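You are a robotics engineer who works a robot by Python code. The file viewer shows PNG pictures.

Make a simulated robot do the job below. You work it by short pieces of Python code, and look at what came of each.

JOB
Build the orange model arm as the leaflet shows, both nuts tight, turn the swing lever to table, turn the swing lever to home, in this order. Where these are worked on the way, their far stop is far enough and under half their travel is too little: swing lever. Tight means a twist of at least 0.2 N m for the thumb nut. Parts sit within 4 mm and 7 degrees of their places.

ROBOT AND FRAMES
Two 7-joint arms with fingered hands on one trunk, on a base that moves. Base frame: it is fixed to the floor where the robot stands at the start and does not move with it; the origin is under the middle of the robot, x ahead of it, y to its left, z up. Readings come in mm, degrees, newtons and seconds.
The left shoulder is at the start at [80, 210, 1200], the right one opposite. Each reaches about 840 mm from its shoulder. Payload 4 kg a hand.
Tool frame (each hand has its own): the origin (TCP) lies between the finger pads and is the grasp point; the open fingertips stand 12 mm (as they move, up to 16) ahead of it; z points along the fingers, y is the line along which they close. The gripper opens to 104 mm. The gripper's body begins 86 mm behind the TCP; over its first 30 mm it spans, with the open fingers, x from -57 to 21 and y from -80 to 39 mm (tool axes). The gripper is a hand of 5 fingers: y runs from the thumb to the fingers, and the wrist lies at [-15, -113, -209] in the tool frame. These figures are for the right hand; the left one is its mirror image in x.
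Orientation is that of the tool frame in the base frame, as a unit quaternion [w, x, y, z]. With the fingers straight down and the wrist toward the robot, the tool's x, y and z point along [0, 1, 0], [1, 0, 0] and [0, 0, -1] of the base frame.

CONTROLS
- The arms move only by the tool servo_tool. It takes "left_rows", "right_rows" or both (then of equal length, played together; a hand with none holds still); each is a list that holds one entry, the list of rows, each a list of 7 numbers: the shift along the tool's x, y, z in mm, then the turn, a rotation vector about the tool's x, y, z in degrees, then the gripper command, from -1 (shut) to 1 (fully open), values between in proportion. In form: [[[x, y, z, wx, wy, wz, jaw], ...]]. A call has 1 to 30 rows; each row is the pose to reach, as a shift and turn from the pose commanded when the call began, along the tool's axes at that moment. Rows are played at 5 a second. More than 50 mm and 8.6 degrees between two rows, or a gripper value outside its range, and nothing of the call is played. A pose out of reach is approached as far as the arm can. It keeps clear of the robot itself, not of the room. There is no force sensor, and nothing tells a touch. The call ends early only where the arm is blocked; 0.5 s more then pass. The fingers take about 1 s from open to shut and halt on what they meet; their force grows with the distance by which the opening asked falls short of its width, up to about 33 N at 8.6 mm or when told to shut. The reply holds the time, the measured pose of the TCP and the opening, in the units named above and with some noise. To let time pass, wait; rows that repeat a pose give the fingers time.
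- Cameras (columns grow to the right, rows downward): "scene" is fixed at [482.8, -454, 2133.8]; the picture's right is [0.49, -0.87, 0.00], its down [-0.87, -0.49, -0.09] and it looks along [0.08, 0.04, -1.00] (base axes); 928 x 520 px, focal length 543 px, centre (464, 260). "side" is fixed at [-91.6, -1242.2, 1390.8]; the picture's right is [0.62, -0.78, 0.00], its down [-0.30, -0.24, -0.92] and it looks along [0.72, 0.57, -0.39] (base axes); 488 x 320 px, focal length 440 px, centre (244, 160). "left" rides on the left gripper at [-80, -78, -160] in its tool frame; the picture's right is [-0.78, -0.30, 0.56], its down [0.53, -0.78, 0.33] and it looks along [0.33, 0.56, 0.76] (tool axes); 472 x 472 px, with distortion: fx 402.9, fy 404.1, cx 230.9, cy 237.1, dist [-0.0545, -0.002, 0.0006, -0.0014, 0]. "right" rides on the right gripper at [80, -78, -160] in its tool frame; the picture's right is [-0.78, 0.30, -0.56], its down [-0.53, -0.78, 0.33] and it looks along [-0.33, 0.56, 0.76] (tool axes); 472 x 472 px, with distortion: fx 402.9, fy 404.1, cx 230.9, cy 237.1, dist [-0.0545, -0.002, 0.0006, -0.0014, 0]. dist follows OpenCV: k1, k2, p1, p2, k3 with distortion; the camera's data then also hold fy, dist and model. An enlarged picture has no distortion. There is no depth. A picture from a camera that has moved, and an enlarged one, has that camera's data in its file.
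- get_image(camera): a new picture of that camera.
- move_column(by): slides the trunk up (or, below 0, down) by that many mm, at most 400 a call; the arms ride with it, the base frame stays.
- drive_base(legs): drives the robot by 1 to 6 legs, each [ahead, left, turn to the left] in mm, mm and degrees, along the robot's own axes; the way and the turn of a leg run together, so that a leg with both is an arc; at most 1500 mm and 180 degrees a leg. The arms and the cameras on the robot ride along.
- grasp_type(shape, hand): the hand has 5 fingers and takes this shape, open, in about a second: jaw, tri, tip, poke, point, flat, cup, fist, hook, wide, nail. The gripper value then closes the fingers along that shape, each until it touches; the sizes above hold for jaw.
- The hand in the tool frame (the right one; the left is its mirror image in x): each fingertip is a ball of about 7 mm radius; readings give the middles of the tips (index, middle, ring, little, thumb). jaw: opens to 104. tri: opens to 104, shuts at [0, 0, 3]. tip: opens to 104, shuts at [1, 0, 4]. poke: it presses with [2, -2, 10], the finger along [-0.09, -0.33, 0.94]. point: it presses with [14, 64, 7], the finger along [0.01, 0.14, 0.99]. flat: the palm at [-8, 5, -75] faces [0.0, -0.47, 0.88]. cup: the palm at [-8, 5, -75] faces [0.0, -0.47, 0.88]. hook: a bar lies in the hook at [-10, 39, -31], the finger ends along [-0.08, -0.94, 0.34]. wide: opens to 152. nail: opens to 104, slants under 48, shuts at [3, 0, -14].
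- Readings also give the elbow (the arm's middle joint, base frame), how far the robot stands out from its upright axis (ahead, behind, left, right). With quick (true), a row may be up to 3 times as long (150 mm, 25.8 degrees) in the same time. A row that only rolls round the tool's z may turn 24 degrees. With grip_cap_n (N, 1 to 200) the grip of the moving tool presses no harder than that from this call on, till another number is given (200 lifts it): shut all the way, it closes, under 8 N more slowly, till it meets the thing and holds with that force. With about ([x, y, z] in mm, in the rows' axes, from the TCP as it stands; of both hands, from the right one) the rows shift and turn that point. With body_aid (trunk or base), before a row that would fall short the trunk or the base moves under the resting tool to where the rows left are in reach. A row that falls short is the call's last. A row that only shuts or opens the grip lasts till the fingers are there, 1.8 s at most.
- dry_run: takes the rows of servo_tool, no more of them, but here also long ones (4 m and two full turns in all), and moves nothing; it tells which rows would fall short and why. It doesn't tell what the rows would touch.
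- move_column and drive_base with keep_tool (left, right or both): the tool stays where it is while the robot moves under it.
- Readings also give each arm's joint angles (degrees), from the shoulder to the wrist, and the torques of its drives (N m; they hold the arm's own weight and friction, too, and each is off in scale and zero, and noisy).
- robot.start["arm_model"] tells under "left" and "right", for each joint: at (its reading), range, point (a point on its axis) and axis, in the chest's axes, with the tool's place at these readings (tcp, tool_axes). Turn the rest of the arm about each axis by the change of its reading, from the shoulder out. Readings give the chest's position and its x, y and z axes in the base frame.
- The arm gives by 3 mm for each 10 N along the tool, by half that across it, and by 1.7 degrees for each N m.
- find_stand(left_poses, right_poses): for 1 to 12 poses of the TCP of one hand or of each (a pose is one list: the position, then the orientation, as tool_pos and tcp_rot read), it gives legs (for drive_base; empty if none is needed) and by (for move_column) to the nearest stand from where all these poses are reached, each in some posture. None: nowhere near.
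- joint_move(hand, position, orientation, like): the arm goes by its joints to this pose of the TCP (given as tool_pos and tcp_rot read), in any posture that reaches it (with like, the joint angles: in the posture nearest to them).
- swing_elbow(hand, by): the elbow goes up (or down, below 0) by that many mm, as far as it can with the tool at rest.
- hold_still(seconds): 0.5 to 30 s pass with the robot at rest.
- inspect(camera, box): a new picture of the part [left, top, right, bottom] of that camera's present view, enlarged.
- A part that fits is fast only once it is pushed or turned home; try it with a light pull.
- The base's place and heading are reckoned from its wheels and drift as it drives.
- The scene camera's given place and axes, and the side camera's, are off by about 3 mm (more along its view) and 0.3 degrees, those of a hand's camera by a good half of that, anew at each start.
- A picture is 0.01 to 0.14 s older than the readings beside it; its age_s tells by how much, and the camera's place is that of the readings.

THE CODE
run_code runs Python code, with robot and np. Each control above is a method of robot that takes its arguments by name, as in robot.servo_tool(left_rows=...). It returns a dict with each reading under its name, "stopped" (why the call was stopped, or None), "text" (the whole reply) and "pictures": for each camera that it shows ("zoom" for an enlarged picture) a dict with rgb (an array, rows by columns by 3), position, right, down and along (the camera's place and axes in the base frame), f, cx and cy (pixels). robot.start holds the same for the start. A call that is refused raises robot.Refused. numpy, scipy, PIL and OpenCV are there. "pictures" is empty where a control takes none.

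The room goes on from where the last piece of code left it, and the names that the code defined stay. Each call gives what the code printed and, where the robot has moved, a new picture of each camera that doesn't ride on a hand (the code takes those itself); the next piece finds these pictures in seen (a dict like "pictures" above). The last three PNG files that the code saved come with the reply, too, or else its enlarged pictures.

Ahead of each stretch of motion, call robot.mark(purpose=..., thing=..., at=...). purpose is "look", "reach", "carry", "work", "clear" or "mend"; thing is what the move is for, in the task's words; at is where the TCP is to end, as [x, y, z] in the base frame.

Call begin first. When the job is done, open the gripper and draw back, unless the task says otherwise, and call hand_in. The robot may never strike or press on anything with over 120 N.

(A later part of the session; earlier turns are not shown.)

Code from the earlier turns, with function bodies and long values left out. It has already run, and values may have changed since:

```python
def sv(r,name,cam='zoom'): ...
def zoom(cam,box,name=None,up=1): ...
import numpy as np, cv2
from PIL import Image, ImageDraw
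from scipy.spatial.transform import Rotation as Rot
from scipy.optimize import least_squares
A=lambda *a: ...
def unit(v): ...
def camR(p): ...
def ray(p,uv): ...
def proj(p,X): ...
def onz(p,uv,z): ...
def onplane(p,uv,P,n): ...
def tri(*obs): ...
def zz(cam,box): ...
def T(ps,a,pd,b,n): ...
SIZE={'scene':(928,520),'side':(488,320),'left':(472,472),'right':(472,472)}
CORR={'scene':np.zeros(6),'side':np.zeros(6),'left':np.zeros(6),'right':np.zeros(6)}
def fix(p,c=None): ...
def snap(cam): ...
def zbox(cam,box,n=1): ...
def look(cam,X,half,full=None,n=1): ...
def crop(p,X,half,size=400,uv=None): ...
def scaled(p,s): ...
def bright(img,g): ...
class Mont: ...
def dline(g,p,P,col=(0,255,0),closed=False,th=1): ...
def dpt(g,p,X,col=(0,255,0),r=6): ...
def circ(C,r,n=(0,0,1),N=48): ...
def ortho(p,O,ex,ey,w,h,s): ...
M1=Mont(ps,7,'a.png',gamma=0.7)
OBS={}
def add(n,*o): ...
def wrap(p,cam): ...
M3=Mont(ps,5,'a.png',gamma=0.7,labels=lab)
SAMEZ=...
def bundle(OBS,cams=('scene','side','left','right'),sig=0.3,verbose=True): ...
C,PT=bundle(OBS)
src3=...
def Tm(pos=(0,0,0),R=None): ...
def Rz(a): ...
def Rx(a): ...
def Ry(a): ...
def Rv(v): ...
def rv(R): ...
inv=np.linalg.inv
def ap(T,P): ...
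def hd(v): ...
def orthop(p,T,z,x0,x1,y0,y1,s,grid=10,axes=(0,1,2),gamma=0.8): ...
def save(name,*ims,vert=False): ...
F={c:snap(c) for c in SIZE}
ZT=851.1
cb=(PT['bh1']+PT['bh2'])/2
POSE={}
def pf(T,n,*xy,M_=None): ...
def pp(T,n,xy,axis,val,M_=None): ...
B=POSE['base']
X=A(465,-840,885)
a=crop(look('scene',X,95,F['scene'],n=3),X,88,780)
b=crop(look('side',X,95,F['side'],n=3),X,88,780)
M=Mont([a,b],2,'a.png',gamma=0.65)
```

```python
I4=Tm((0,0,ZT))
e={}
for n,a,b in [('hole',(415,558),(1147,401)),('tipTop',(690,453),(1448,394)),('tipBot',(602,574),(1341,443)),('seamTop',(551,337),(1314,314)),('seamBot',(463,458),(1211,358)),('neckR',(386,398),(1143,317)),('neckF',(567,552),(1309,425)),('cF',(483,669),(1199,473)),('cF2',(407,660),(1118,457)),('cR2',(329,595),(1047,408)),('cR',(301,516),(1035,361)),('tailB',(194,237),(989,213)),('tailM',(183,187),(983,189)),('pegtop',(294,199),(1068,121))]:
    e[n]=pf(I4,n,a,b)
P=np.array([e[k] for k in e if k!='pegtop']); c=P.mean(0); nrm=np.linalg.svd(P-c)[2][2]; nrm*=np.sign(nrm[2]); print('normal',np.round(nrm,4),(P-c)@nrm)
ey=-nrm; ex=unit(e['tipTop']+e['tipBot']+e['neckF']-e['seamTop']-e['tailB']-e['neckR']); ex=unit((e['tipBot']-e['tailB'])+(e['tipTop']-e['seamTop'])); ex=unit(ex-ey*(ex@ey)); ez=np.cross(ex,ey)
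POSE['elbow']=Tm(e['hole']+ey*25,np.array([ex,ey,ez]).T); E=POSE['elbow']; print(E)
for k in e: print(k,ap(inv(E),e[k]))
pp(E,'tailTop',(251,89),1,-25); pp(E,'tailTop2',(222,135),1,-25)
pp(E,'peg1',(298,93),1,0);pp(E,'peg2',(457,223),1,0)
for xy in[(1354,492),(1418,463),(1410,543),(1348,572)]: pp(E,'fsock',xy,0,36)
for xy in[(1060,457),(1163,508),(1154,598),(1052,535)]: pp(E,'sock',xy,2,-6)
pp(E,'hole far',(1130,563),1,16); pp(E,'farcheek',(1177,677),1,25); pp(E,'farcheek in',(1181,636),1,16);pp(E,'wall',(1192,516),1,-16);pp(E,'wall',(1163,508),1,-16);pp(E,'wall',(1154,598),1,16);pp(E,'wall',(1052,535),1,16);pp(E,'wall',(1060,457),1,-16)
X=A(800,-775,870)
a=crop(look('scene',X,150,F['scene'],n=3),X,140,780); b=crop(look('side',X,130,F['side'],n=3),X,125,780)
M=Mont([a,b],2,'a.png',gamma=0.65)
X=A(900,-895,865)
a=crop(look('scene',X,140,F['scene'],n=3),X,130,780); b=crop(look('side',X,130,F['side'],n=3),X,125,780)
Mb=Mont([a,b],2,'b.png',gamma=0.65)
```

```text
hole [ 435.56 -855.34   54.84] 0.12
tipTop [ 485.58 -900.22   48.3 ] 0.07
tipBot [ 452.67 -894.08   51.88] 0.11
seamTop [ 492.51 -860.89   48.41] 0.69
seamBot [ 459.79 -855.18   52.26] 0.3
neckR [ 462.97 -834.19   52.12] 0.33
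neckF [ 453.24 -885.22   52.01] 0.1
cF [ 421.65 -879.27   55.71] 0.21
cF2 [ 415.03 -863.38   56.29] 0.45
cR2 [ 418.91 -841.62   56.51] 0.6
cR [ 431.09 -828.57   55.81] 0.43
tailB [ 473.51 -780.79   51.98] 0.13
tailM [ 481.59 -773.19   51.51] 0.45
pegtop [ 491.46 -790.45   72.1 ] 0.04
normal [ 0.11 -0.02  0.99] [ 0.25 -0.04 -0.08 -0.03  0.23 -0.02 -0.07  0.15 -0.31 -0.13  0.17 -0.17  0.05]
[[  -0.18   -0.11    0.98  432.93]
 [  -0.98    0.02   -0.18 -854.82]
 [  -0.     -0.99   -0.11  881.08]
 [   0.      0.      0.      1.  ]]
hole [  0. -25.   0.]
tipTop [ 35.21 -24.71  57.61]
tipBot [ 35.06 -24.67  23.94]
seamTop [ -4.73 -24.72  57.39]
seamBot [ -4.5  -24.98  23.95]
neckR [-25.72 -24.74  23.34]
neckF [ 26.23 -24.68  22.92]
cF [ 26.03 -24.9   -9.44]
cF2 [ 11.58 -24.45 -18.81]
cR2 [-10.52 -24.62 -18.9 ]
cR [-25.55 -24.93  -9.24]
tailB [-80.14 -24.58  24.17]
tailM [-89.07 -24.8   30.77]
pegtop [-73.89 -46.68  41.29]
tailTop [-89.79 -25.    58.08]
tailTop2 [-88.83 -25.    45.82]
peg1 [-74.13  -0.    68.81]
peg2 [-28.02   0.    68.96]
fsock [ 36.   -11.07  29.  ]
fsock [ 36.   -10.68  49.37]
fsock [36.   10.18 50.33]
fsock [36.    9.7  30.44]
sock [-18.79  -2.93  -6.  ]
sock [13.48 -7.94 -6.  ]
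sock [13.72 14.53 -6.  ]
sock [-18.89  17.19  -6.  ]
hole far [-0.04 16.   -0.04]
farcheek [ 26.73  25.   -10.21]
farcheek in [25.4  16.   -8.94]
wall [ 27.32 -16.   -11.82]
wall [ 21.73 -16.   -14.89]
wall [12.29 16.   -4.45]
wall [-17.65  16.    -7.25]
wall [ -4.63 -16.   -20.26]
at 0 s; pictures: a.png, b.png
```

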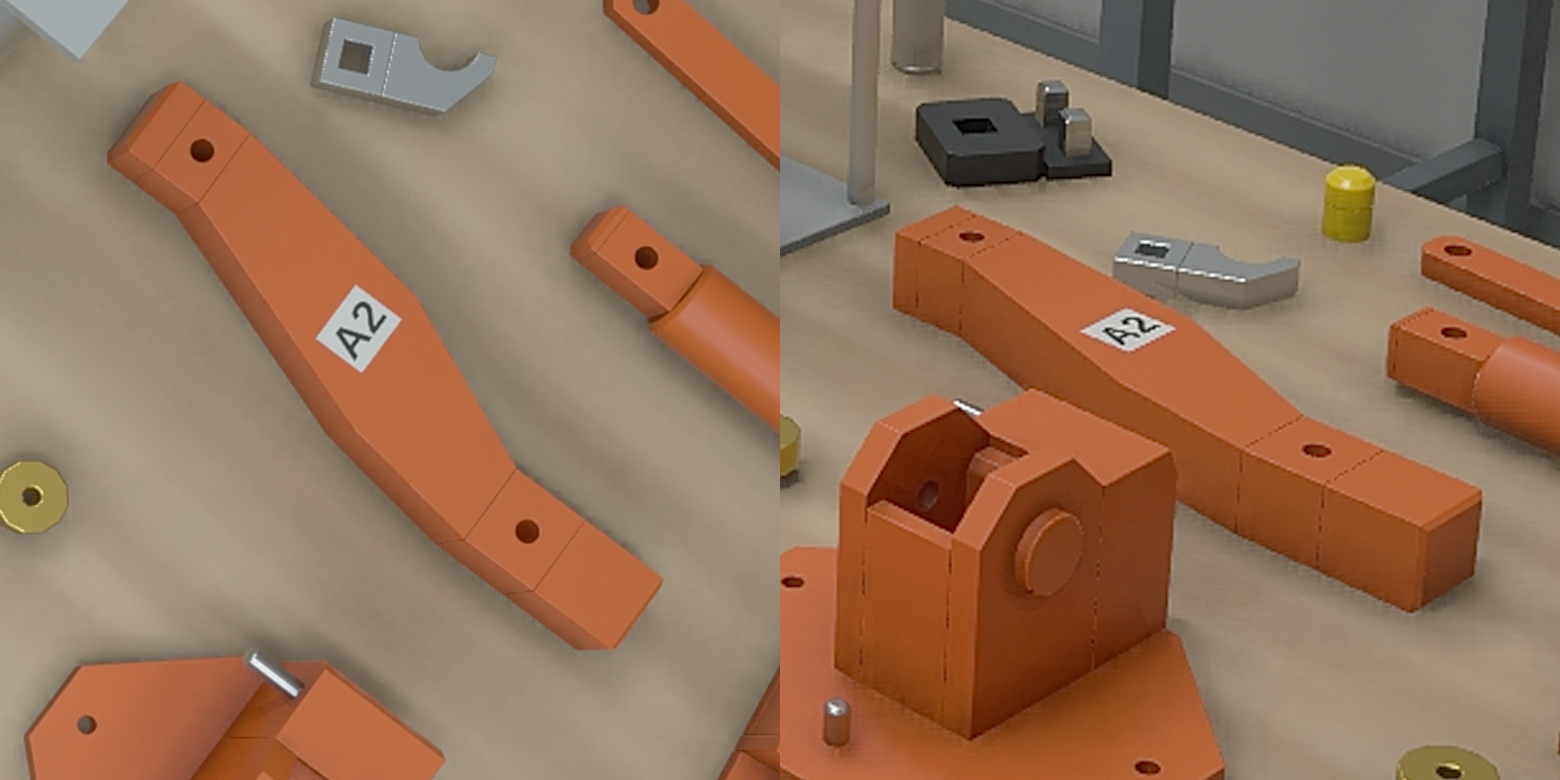

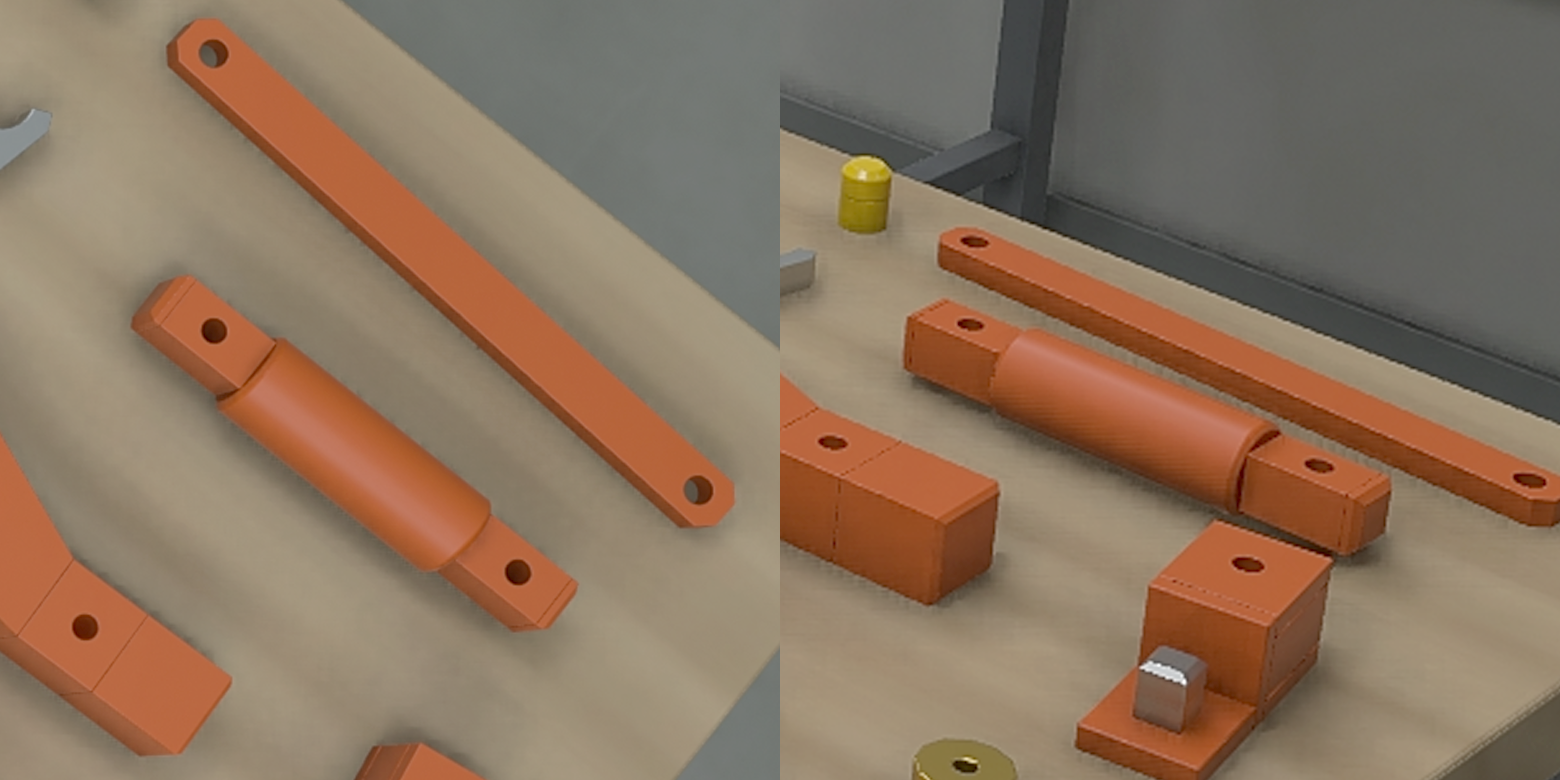

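```python
h1=pf(I4,'A2 hole low',(527,531),(1317,450)); h2=pf(I4,'A2 hole up',(202,151),(972,237))
q1=pf(I4,'seam',(584,520),(1381,451)); q2=pf(I4,'seam',(535,590),(1325,483)); q3=pf(I4,'seam',(516,468),(1302,416)); q4=pf(I4,'seam',(465,539),(1244,448))
zA=(h1[2]+h2[2])/2
ps=[onz(*M(*t),zA) for t in[(660,577),(612,646),(516,468),(465,539),(584,520),(535,590),(251,134),(200,202),(223,110),(175,175)]]
ez=unit(ps[2]+ps[3]-ps[0]-ps[1]); ey=A(0,0,-1); ex=np.cross(ey,ez)
POSE['A2']=Tm(A(h1[0],h1[1],(zA+850.3)/2),np.array([ex,ey,ez]).T); TA=POSE['A2']; print(TA)
print(ap(inv(TA),ps),ap(inv(TA),h2))
for t in[(663,581),(614,648),(415,294),(341,430),(181,82),(131,150),(189,85)]: print(t,ap(inv(TA),onz(*M(*t),zA)))
pp(TA,'bottom',(1238,536),0,15);pp(TA,'bottom',(1318,568),0,15)
print('--- link'); 
l1=pf(I4,'l1',(213,53),(975,241),M_=Mb); l2=pf(I4,'l2',(698,490),(1529,480),M_=Mb); print(np.linalg.norm(l1-l2),hd(l1-l2))
t1=pf(I4,'t1',(214,330),(970,324),M_=Mb); t2=pf(I4,'t2',(518,572),(1319,465),M_=Mb); print(np.linalg.norm(t1-t2),hd(t2-t1))
c=(l1+l2)/2; TL=Tm(c,Rz(hd(l2-l1)))
g1=orthop(Mb.ps[0],TL,0,-125,125,-15,15,6)
c=(t1+t2)/2; TT=Tm(c,Rz(hd(t2-t1)))
g2=orthop(Mb.ps[0],TT,0,-100,100,-22,22,7)
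save('a.png',g1,g2,vert=True)
sm={'wrist':A(760,-960,868),'grip':A(960,-625,860),'jaw1':A(895,-730,858),'jaw2':A(470,-690,858),'vial':onz(F['scene'],(611,127),885)}
sm['grip']=onz(F['scene'],(627,161),860); sm['jaw1']=onz(F['scene'],(657,206),860); sm['jaw2']=onz(F['scene'],(565,364),860); sm['wrist']=onz(F['scene'],(719,314),868)
ps=[crop(look(c,sm[n],50,F[c],n=3),sm[n],48,500) for c in('scene','side') for n in('wrist','grip','vial')]
M=Mont(ps,3,'b.png',gamma=.6)
```

```text
A2 hole low [ 776.63 -838.37   28.41] 0.01
A2 hole up [ 840.88 -674.17   28.46] 0.1
seam [ 789.71 -853.83   27.92] 0.63
seam [ 759.2  -850.17   28.77] 0.21
seam [ 794.49 -824.44   28.12] 0.38
seam [ 763.38 -820.53   28.69] 0.11
[[   0.99    0.      0.14  776.63]
 [  -0.14    0.      0.99 -838.37]
 [   0.     -1.      0.    864.92]
 [   0.      0.      0.      1.  ]]
[[ 15.26 -14.62 -46.9 ]
 [-14.99 -14.62 -47.51]
 [ 15.91 -14.62  16.1 ]
 [-15.65 -14.62  15.82]
 [ 15.45 -14.62 -13.8 ]
 [-15.35 -14.62 -14.39]
 [ 56.23 -14.62 161.18]
 [ 25.21 -14.62 161.29]
 [ 57.21 -14.62 174.26]
 [ 27.69 -14.62 174.12]] [ 40.5  -14.64 171.6 ]
(663, 581) [ 14.75 -14.62 -48.57]
(614, 648) [-15.14 -14.62 -48.48]
(415, 294) [ 44.85 -14.62  80.87]
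(341, 430) [-10.77 -14.62  73.42]
(181, 82) [ 56.32 -14.62 192.19]
(131, 150) [ 25.47 -14.62 191.96]
(189, 85) [ 57.18 -14.62 189.27]
bottom [15.   36.45 35.99]
bottom [15.   35.12  5.39]
--- link
l1 [ 974.62 -793.22    8.81] 0.07
l2 [  921.89 -1001.91     8.43] 0.08
215.2502743429634 75.8202162127819
t1 [ 886.13 -831.9    23.19] 0.17
t2 [ 863.52 -955.95   23.25] 0.05
126.09134673037553 -100.3301772778307
at 0 s; pictures: a.png, b.png
```

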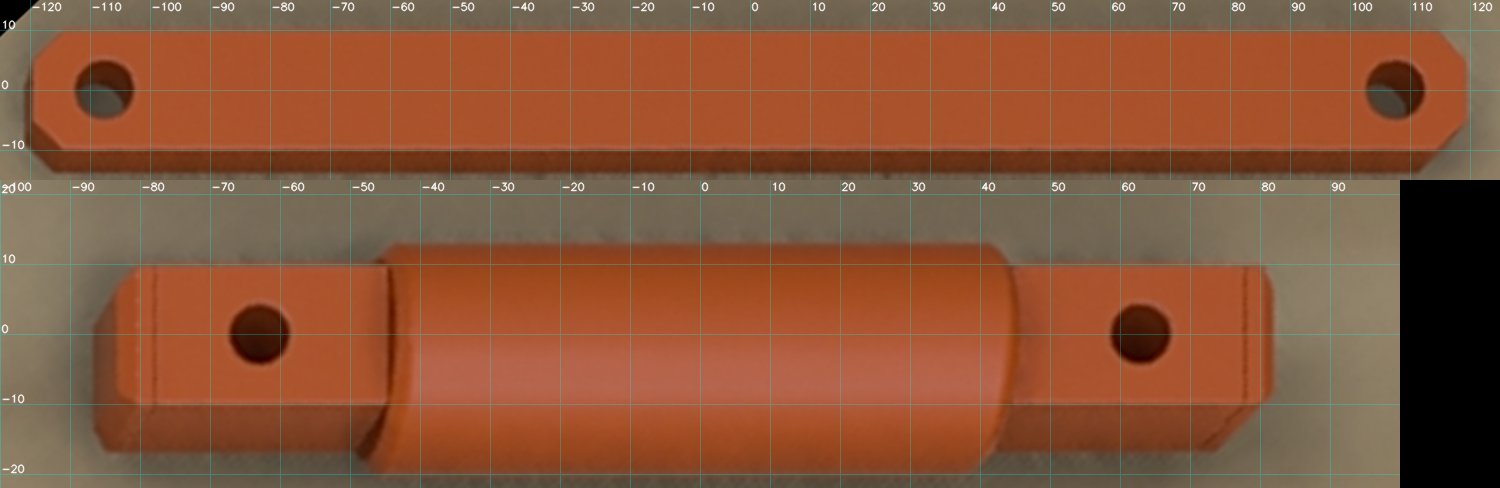

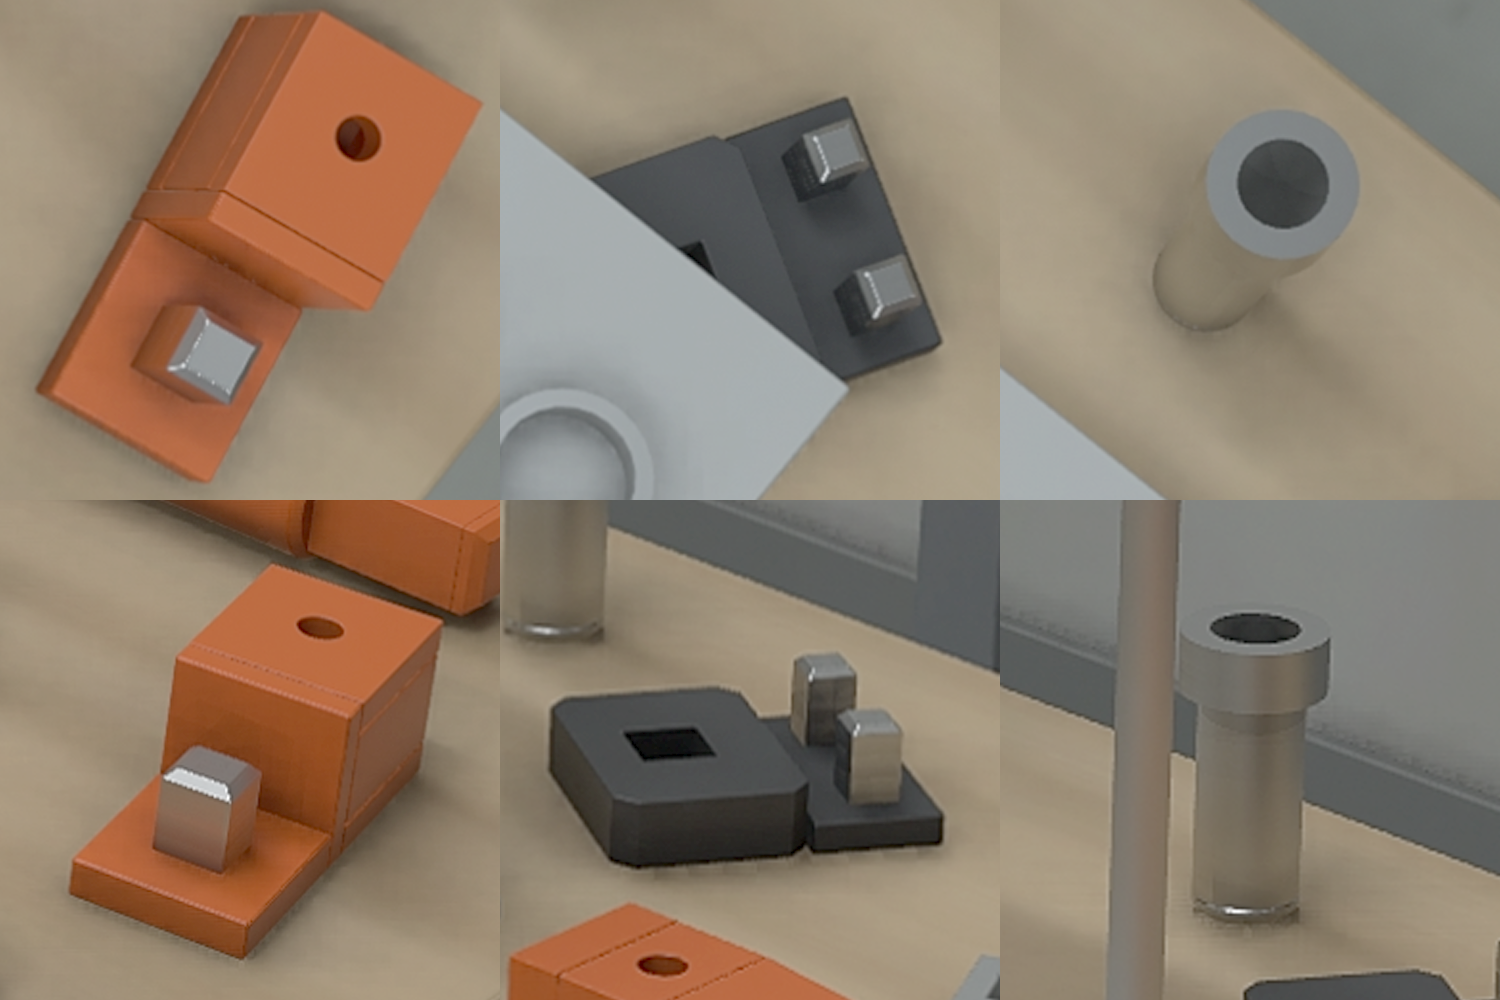

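```python
w={}
for n,a,b in [('hole',(359,137),(320,627)),('c1',(324,11),(272,564)),('c2',(483,103),(442,624)),('c3',(368,309),(352,716)),('c4',(206,217),(176,657)),('p1',(52,394),(73,861)),('p2',(209,483),(246,923)),('peg',(217,356),(212,763))]: w[n]=pf(I4,n,a,b)
ex=unit((w['c3']+w['c4']-w['c1']-w['c2'])*A(1,1,0)); TW=Tm((w['hole'][0],w['hole'][1],ZT),Rz(hd(ex))); print('wrist',TW[:3,3],hd(ex))
for k in w: print(k,ap(inv(TW),w[k]))
pp(TW,'bot',(243,957),0,54);pp(TW,'bot',(69,891),0,54);pp(TW,'pegbot',(222,874),2,6);pp(TW,'pegbot',(153,848),2,6)
g={}
for n,a,b in [('pegL',(838,150),(824,660)),('pegR',(892,286),(869,716)),('cR',(940,343),(943,814))]: g[n]=pf(I4,n,a,b)
c=(g['pegL']+g['pegR'])/2; TG=Tm((c[0],c[1],ZT),Rz(hd(g['pegL']-g['pegR'])-90)); print('grip',TG[:3,3],hd(TG[:3,0]),np.linalg.norm(g['pegL']-g['pegR']),ap(inv(TG),g['cR']))
pf(TG,'holecorner',(702,243),(700,728)); pf(TG,'bodycorner',(718,137),(722,688))
for t in[(623,732),(700,728),(717,756),(638,760),(552,703),(563,697),(610,793),(630,803),(793,794),(806,783),(722,688),(741,694)]: pp(TG,t,t,2,13.5)
pp(TG,'bot',(943,842),0,8)
v=pf(I4,'vial top',(1283,184),(1255,628)); pf(I4,'vial bottom',(1205,280),(1247,908))
print('vial r',np.linalg.norm(onz(*M(1207,184),v[2])-v),np.linalg.norm(onz(*M(1238,184),v[2])-v))
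sm.update(nut1=PT['nut1']-A(0,0,6),motor=PT['motor']-A(0,0,22),ycap=PT['ycap']-A(0,0,10),gcap=onz(F['scene'],(379,192),865))
ps=[crop(look(c,sm[n],40,F[c],n=3),sm[n],37,380) for c in('scene','side') for n in('jaw1','jaw2','motor','gcap')]
M=Mont(ps,4,'b.png',gamma=.6)
ps=[crop(look(c,sm[n],40,F[c],n=3),sm[n],20,380) for c in('scene','side') for n in('nut1','ycap')]
Mb=Mont(ps,4,'c.png',gamma=.6)
```

```text
hole [ 777.46 -966.46   32.8 ] 0.09
c1 [ 795.46 -949.75   32.78] 0.22
c2 [ 794.83 -984.27   32.01] 0.22
c3 [ 749.63 -983.19   32.4 ] 0.32
c4 [ 750.1  -948.54   32.17] 0.19
p1 [ 710.65 -948.25    6.25] 0.09
p2 [ 710.15 -982.19    6.81] 0.08
peg [ 729.16 -965.2    25.18] 0.25
wrist [ 777.46 -966.46  851.1 ] 178.54850746291024
hole [ 0.   0.  32.8]
c1 [-17.57 -17.16  32.78]
c2 [-17.81  17.37  32.01]
c3 [27.4  17.43 32.4 ]
c4 [ 27.81 -17.22  32.17]
p1 [ 67.26 -16.51   6.25]
p2 [66.89 17.43  6.81]
peg [48.32 -0.04 25.18]
bot [54.   13.19 -9.25]
bot [ 54.   -21.84  -9.45]
pegbot [53.15  6.74  6.  ]
pegbot [53.12 -7.01  6.  ]
pegL [ 990.26 -616.35   21.99] 0.19
pegR [ 971.82 -637.48   22.02] 0.28
cR [ 973.13 -653.5     5.55] 0.08
grip [ 981.04 -626.91  851.1 ] -41.09709607313448 28.04715341506949 [ 11.52 -25.23   5.55]
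holecorner [-26.85   7.35  12.49] 0.25
bodycorner [-16.7   25.68  12.5 ] 0.08
(623, 732) [-42.33   6.07  13.5 ]
(700, 728) [-27.28   5.23  13.5 ]
(717, 756) [-28.04  -8.36  13.5 ]
(638, 760) [-43.32  -7.44  13.5 ]
(552, 703) [-51.83  22.32  13.5 ]
(563, 697) [-48.93  24.8   13.5 ]
(610, 793) [-52.87 -21.47  13.5 ]
(630, 803) [-50.49 -26.64  13.5 ]
(793, 794) [-19.28 -28.24  13.5 ]
(806, 783) [-15.32 -23.75  13.5 ]
(722, 688) [-17.35  23.45  13.5 ]
(741, 694) [-14.61  19.89  13.5 ]
bot [  8.   -36.06   4.83]
vial top [1018.41 -536.25   57.07] 0.2
vial bottom [1019.49 -536.24   -1.25] 0.14
vial r 14.113574819110308 8.272446134117434
at 0 s; pictures: b.png, c.png
```

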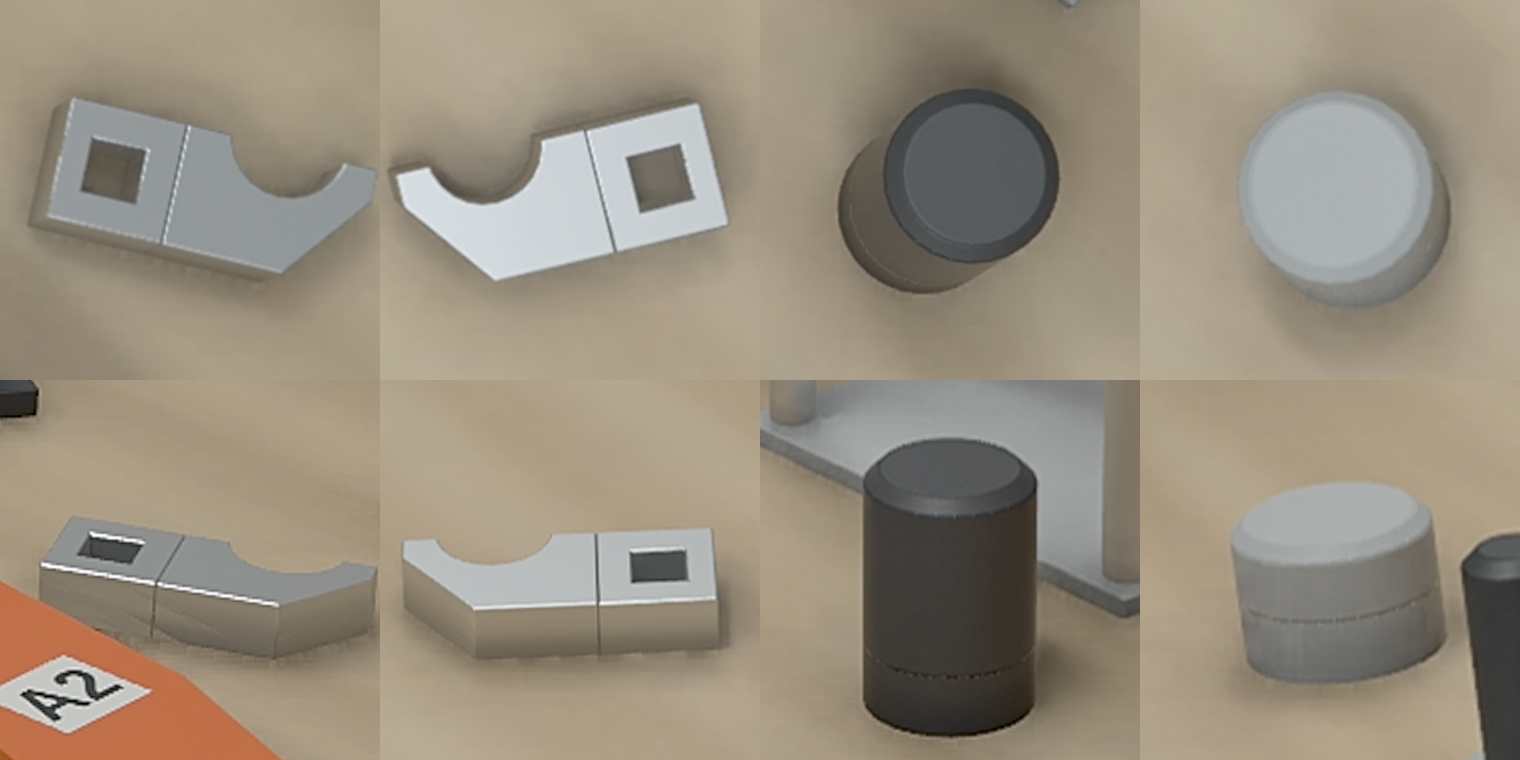

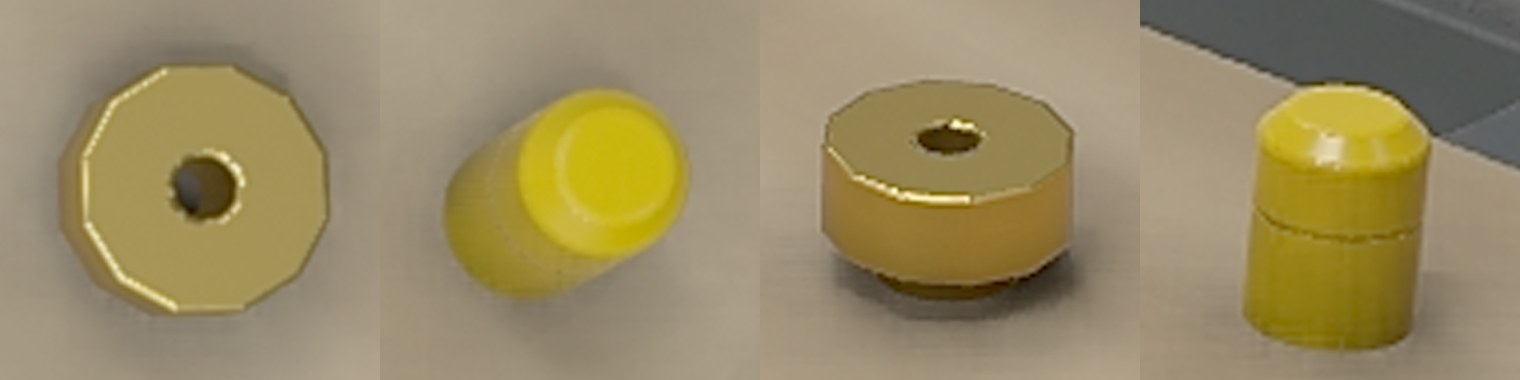

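```python
ZT=849.5; I4=Tm((0,0,ZT))
j={}
for n,a,b in [('c1',(73,98),(72,517)),('c2',(48,216),(42,564)),('c3',(280,273),(279,603)),('n1',(232,135),(230,542)),('n2',(345,164),(344,561)),('h1',(92,138),(91,533)),('h3',(139,203),(135,564))]: j[n]=pf(I4,n,a,b)
zj=np.mean([v[2] for v in j.values()]); hc=np.mean([onz(*M(*t),zj) for t in[(92,138),(149,148),(139,204),(80,190)]],0)
J1=Tm((hc[0],hc[1],ZT),Rz(hd(j['c3']-j['c2']))); print('jaw1',J1[:3,3],hd(J1[:3,0]),zj-ZT)
for t in[(73,98),(48,216),(280,273),(232,135),(345,164),(375,170),(372,192),(92,138),(139,204),(282,197)]: pp(J1,t,t,2,zj-ZT)
j={}
for n,a,b in [('c1',(697,103),(712,529)),('c2',(728,223),(718,599)),('c3',(497,280),(474,608)),('n1',(541,140),(553,534))]: j[n]=pf(I4,n,a,b)
zj=np.mean([v[2] for v in j.values()]); hc=np.mean([onz(*M(*t),zj) for t in[(626,156),(681,143),(696,198),(640,213)]],0)
J2=Tm((hc[0],hc[1],ZT),Rz(hd(j['c3']-j['c2']))); print('jaw2',J2[:3,3],hd(J2[:3,0]),zj-ZT)
for t in[(697,103),(728,223),(497,280),(541,140),(429,168),(396,175),(402,199),(626,156),(696,198)]: pp(J2,t,t,2,zj-ZT)
m=pf(I4,'motor',(974,174),(950,468)); gc=pf(I4,'gcap',(1336,185),(1329,511)); 
print('r motor',np.linalg.norm(onz(*M(885,176),m[2]-3)-onz(*M(1059,176),m[2]-3))/2,'gcap',np.linalg.norm(onz(*M(1239,187),gc[2]-3)-onz(*M(1434,187),gc[2]-3))/2)
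nn=pf(I4,'nut',(206,187),(948,137),M_=Mb); yc=pf(I4,'ycap',(616,164),(1345,106),M_=Mb)
print('nut af',np.linalg.norm(onz(*Mb(203,64),nn[2])-onz(*Mb(209,311),nn[2])),'hole',np.linalg.norm(onz(*Mb(206,157),nn[2])-onz(*Mb(206,218),nn[2])),'ycap d',np.linalg.norm(onz(*Mb(519,173),yc[2]-3)-onz(*Mb(689,173),yc[2]-3)))
cm=(PT['stud1']+PT['stud2'])/2
TM=Tm((cm[0],cm[1],ZT),Rz(hd(PT['stud2']-PT['stud1'])-90))
p_=OBS['stud1'][1][0]
print('stud foot',ap(inv(TM),onplane(*M1(101,412),PT['stud1'],p_['along']*A(1,1,0))),ap(inv(TM),onplane(*M1(317,411),PT['stud2'],p_['along']*A(1,1,0))))
for n in['lever','ring1','ring3','stFL','lfBL','lfBR','lfTR','blue1','yel2']: print(n,ap(inv(TM),PT[n]))
for t in[(277,162),(632,462),(795,254)]: print('table',onz(F['scene'],t,ZT),ap(inv(TM),onz(F['scene'],t,ZT)))
a=zbox('side',[0,0,200,160]); b=zbox('scene',[0,240,500,520])
Image.fromarray(bright(scaled(a,2.2)['rgb'],.6)).save('a.png'); Image.fromarray(bright(scaled(b,1.3)['rgb'],.6)).save('b.png')
```

```text
c1 [ 913.04 -696.4    11.96] 0.16
c2 [ 890.01 -702.95   12.2 ] 0.09
c3 [ 902.17 -747.6    12.48] 0.19
n1 [ 921.61 -726.74   12.19] 0.12
n2 [ 927.22 -748.53   12.39] 0.07
h1 [ 907.87 -703.38   12.34] 0.06
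h3 [ 900.92 -717.21   12.31] 0.03
jaw1 [ 904.45 -710.17  849.5 ] -74.76685061806367 12.267189347437238
(73, 98) [-10.96  11.9   12.27]
(48, 216) [-10.69 -12.    12.27]
(280, 273) [ 35.39 -12.06  12.27]
(232, 135) [20.59 12.24 12.27]
(345, 164) [43.11 11.97 12.27]
(375, 170) [49.01 12.22 12.27]
(372, 192) [49.36  7.84 12.27]
(92, 138) [-5.69  5.08 12.27]
(139, 204) [ 5.95 -5.42 12.27]
(282, 197) [32.61  2.65 12.27]
c1 [ 504.53 -724.12   11.39] 0.05
c2 [ 487.16 -740.32   11.29] 0.05
c3 [ 455.44 -706.13   11.8 ] 0.13
n1 [ 483.43 -700.98   11.68] 0.09
jaw2 [ 488.42 -724.69  849.5 ] 132.84856838080225 11.538189191411902
(697, 103) [-10.47 -12.22  11.54]
(728, 223) [-10.51  11.52  11.54]
(497, 280) [35.87 11.59 11.54]
(541, 140) [ 20.84 -12.44  11.54]
(429, 168) [ 43.37 -12.33  11.54]
(396, 175) [ 49.94 -12.54  11.54]
(402, 199) [49.95 -7.79 11.54]
(626, 156) [ 5.53 -5.58 11.54]
(696, 198) [-5.67  5.42 11.54]
motor [ 765.29 -585.76   50.11] 0.1
gcap [ 615.72 -139.24   28.93] 0.37
r motor 16.67863789751903 gcap 18.840509804875012
nut [ 704.33 -681.85   15.42] 0.21
ycap [ 983.2  -745.89   24.75] 0.15
nut af 25.915998730445644 hole 6.401773053413668 ycap d 17.78066973405904
stud foot [  2.4  -63.32  39.84] [ 2.14 68.54 40.21]
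lever [-52.05 -89.8   75.72]
ring1 [107.82 257.37 174.82]
ring3 [191.62 256.94 174.82]
stFL [ 80.91 212.23 168.86]
lfBL [-350.79  185.53   12.16]
lfBR [ 49.66 204.26  12.15]
lfTR [ 52.36 351.24 265.89]
blue1 [-354.55  110.74   72.83]
yel2 [-204.56  110.38   48.74]
table [561.27 119.34 849.5 ] [-444.22 -161.08    0.  ]
table [ 357.69 -951.63  849.5 ] [ 645.9 -167.     0. ]
table [  969.44 -1064.64   849.5 ] [646.07 455.09   0.  ]
at 0 s; pictures: a.png, b.png
```

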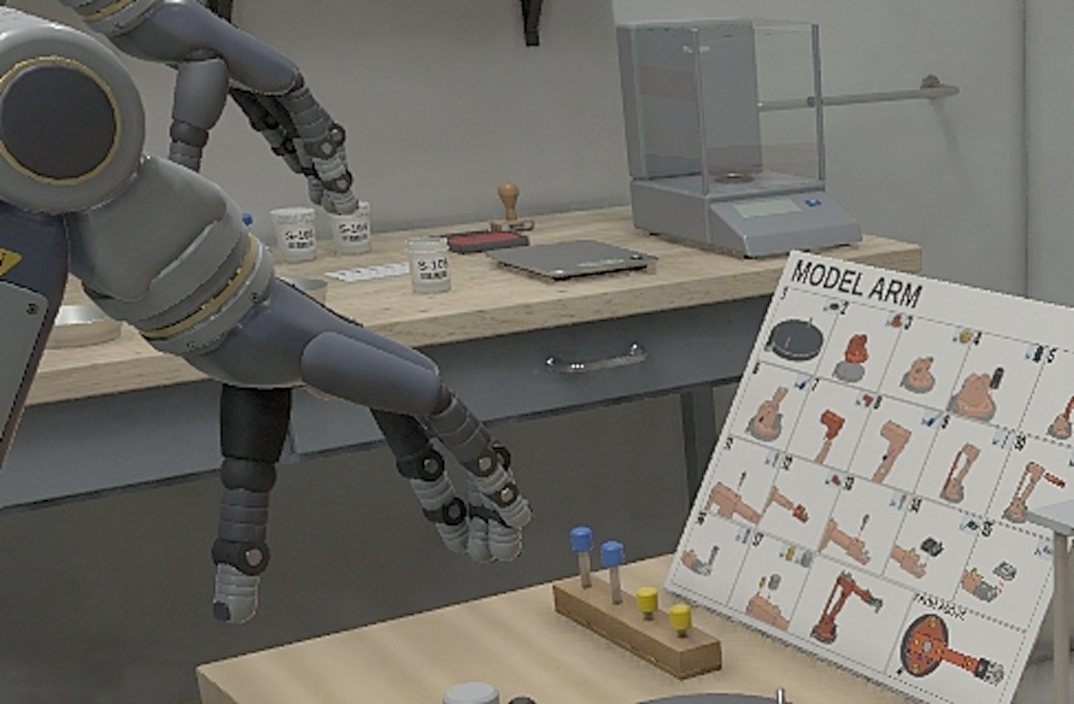

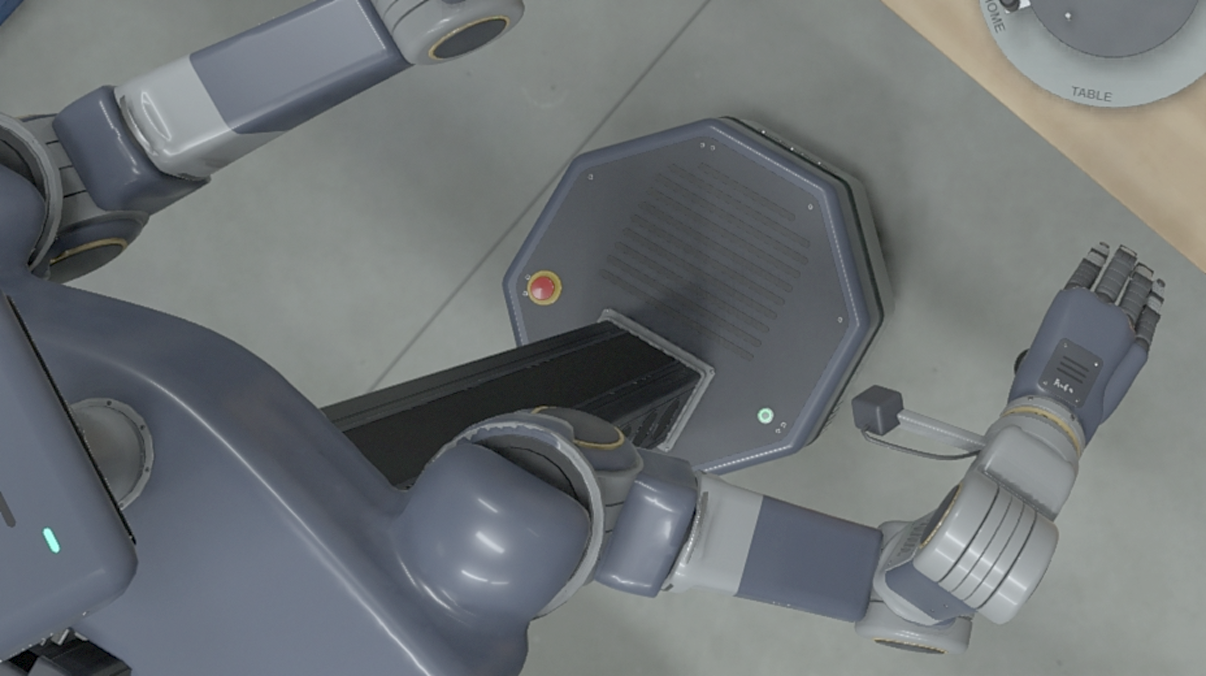

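```python
srck='''
AM=robot.start['arm_model']
def q2R(q): return Rot.from_quat([q[1],q[2],q[3],q[0]]).as_matrix()
def R2q(R): x,y,z,w=Rot.from_matrix(R[:3,:3]).as_quat(); return [float(w),float(x),float(y),float(z)]
def rodr(a,t):
    K=np.array([[0,-a[2],a[1]],[a[2],0,-a[0]],[-a[1],a[0],0]]); return np.eye(3)+np.sin(t)*K+(1-np.cos(t))*K@K
KIN={}
for h in('left','right'):
    m=AM[h]; ta=np.array(m['tool_axes'],float).T; u,s_,vt=np.linalg.svd(ta)
    KIN[h]=dict(at=A(m['at']),rng=A(m['range']),pt=A(m['point']),ax=np.array([unit(a) for a in m['axis']]),T=Tm(m['tcp'],u@vt))
def fk(h,q,full=False):
    k=KIN[h]; R=np.eye(3); t=np.zeros(3); P=np.zeros((7,3)); Z=np.zeros((7,3))
    d=np.radians(np.asarray(q)-k['at'])
    for i in range(7):
        P[i]=R@k['pt'][i]+t; Z[i]=R@k['ax'][i]
        Ri=rodr(k['ax'][i],d[i]); t=t+R@(k['pt'][i]-Ri@k['pt'][i]); R=R@Ri
    T=Tm(t,R)@k['T']
    return (T,P,Z) if full else T
'''
open('kin.py','w').write(srck); exec(srck)
for h in KIN:
    T,P,Z=fk(h,np.zeros(7),True); print(h); print(P); print(Z); print(T)
    print(ap(inv(T),P[5]),ap(inv(T),P[6]),T[:3,:3].T@Z[6],T[:3,:3].T@Z[5])
S=robot.start
TR=Tm(S['right_tool_pos'],q2R(S['right_tcp_rot']))
F={c:snap(c) for c in SIZE}
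X=ap(TR,(0,-30,-100))
a=look('side',X,170,F['side'],n=2); b=look('scene',X,200,F['scene'],n=2)
g1=orthop(a,TR,-20,-200,100,-270,30,2.6,grid=20,axes=(1,2,0),gamma=.6)
g2=orthop(b,TR,-100,-110,130,-200,100,2.6,grid=20,axes=(0,1,2),gamma=.6)
save('a.png',g1[::-1,::1][::-1],g2)
print(ap(inv(TR),F['side']['position']),ap(inv(TR),F['scene']['position']))
r=robot.dry_run(right_rows=[[[0,100,100,0,0,0,1]]]); print(r['text']); print(r.keys())
```

```text
left
[[  77.    212.3    69.9 ]
 [  77.1   212.16   -0.1 ]
 [  77.35  211.98  -90.17]
 [  57.81  211.58 -300.17]
 [  78.05  211.4  -396.19]
 [  78.51  211.13 -600.2 ]
 [  78.65  210.94 -670.22]]
[[-0.  0.  1.]
 [-0. -1.  0.]
 [-0.  0.  1.]
 [-0. -1.  0.]
 [-0.  0.  1.]
 [-0. -1.  0.]
 [-0.  0.  1.]]
[[   0.      0.8    -0.6    43.78]
 [   1.     -0.     -0.    195.64]
 [  -0.     -0.6    -0.8  -835.64]
 [   0.      0.      0.      1.  ]]
[  15.08 -113.48 -209.23] [  15.01  -71.37 -153.29] [ 0.  -0.6 -0.8] [-1. -0.  0.]
right
[[  77.   -207.7    70.7 ]
 [  77.13 -207.89    0.7 ]
 [  77.33 -208.08  -89.37]
 [  57.91 -208.4  -299.36]
 [  78.08 -208.64 -395.23]
 [  78.54 -209.02 -599.28]
 [  78.64 -209.09 -669.31]]
[[ 0. -0. -1.]
 [ 0. -1.  0.]
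 [ 0. -0. -1.]
 [ 0. -1.  0.]
 [ 0. -0. -1.]
 [ 0. -1.  0.]
 [ 0. -0. -1.]]
[[  -0.      0.8    -0.6    43.72]
 [   1.     -0.     -0.   -194.46]
 [  -0.     -0.6    -0.8  -834.79]
 [   0.      0.      0.      1.  ]]
[ -14.99 -113.44 -209.27] [ -14.94  -71.34 -153.32] [0.  0.6 0.8] [-1.  0. -0.]
[-769.56 -451.05 -279.14] [   25.74   122.99 -1019.68]
every row is in reach
right fingertips at the last pose, as now bent (base frame): [[509.0, -465.0, 1008.0], [510.0, -482.0, 1007.0], [510.0, -499.0, 1011.0], [508.0, -514.0, 1030.0], [392.0, -471.0, 1009.0]]
dict_keys(['stopped', 'text', 'every row is in reach', 'right fingertips at the last pose, as now bent (base frame)', 'pictures'])
at 0 s; pictures: scene, side, a.png
```

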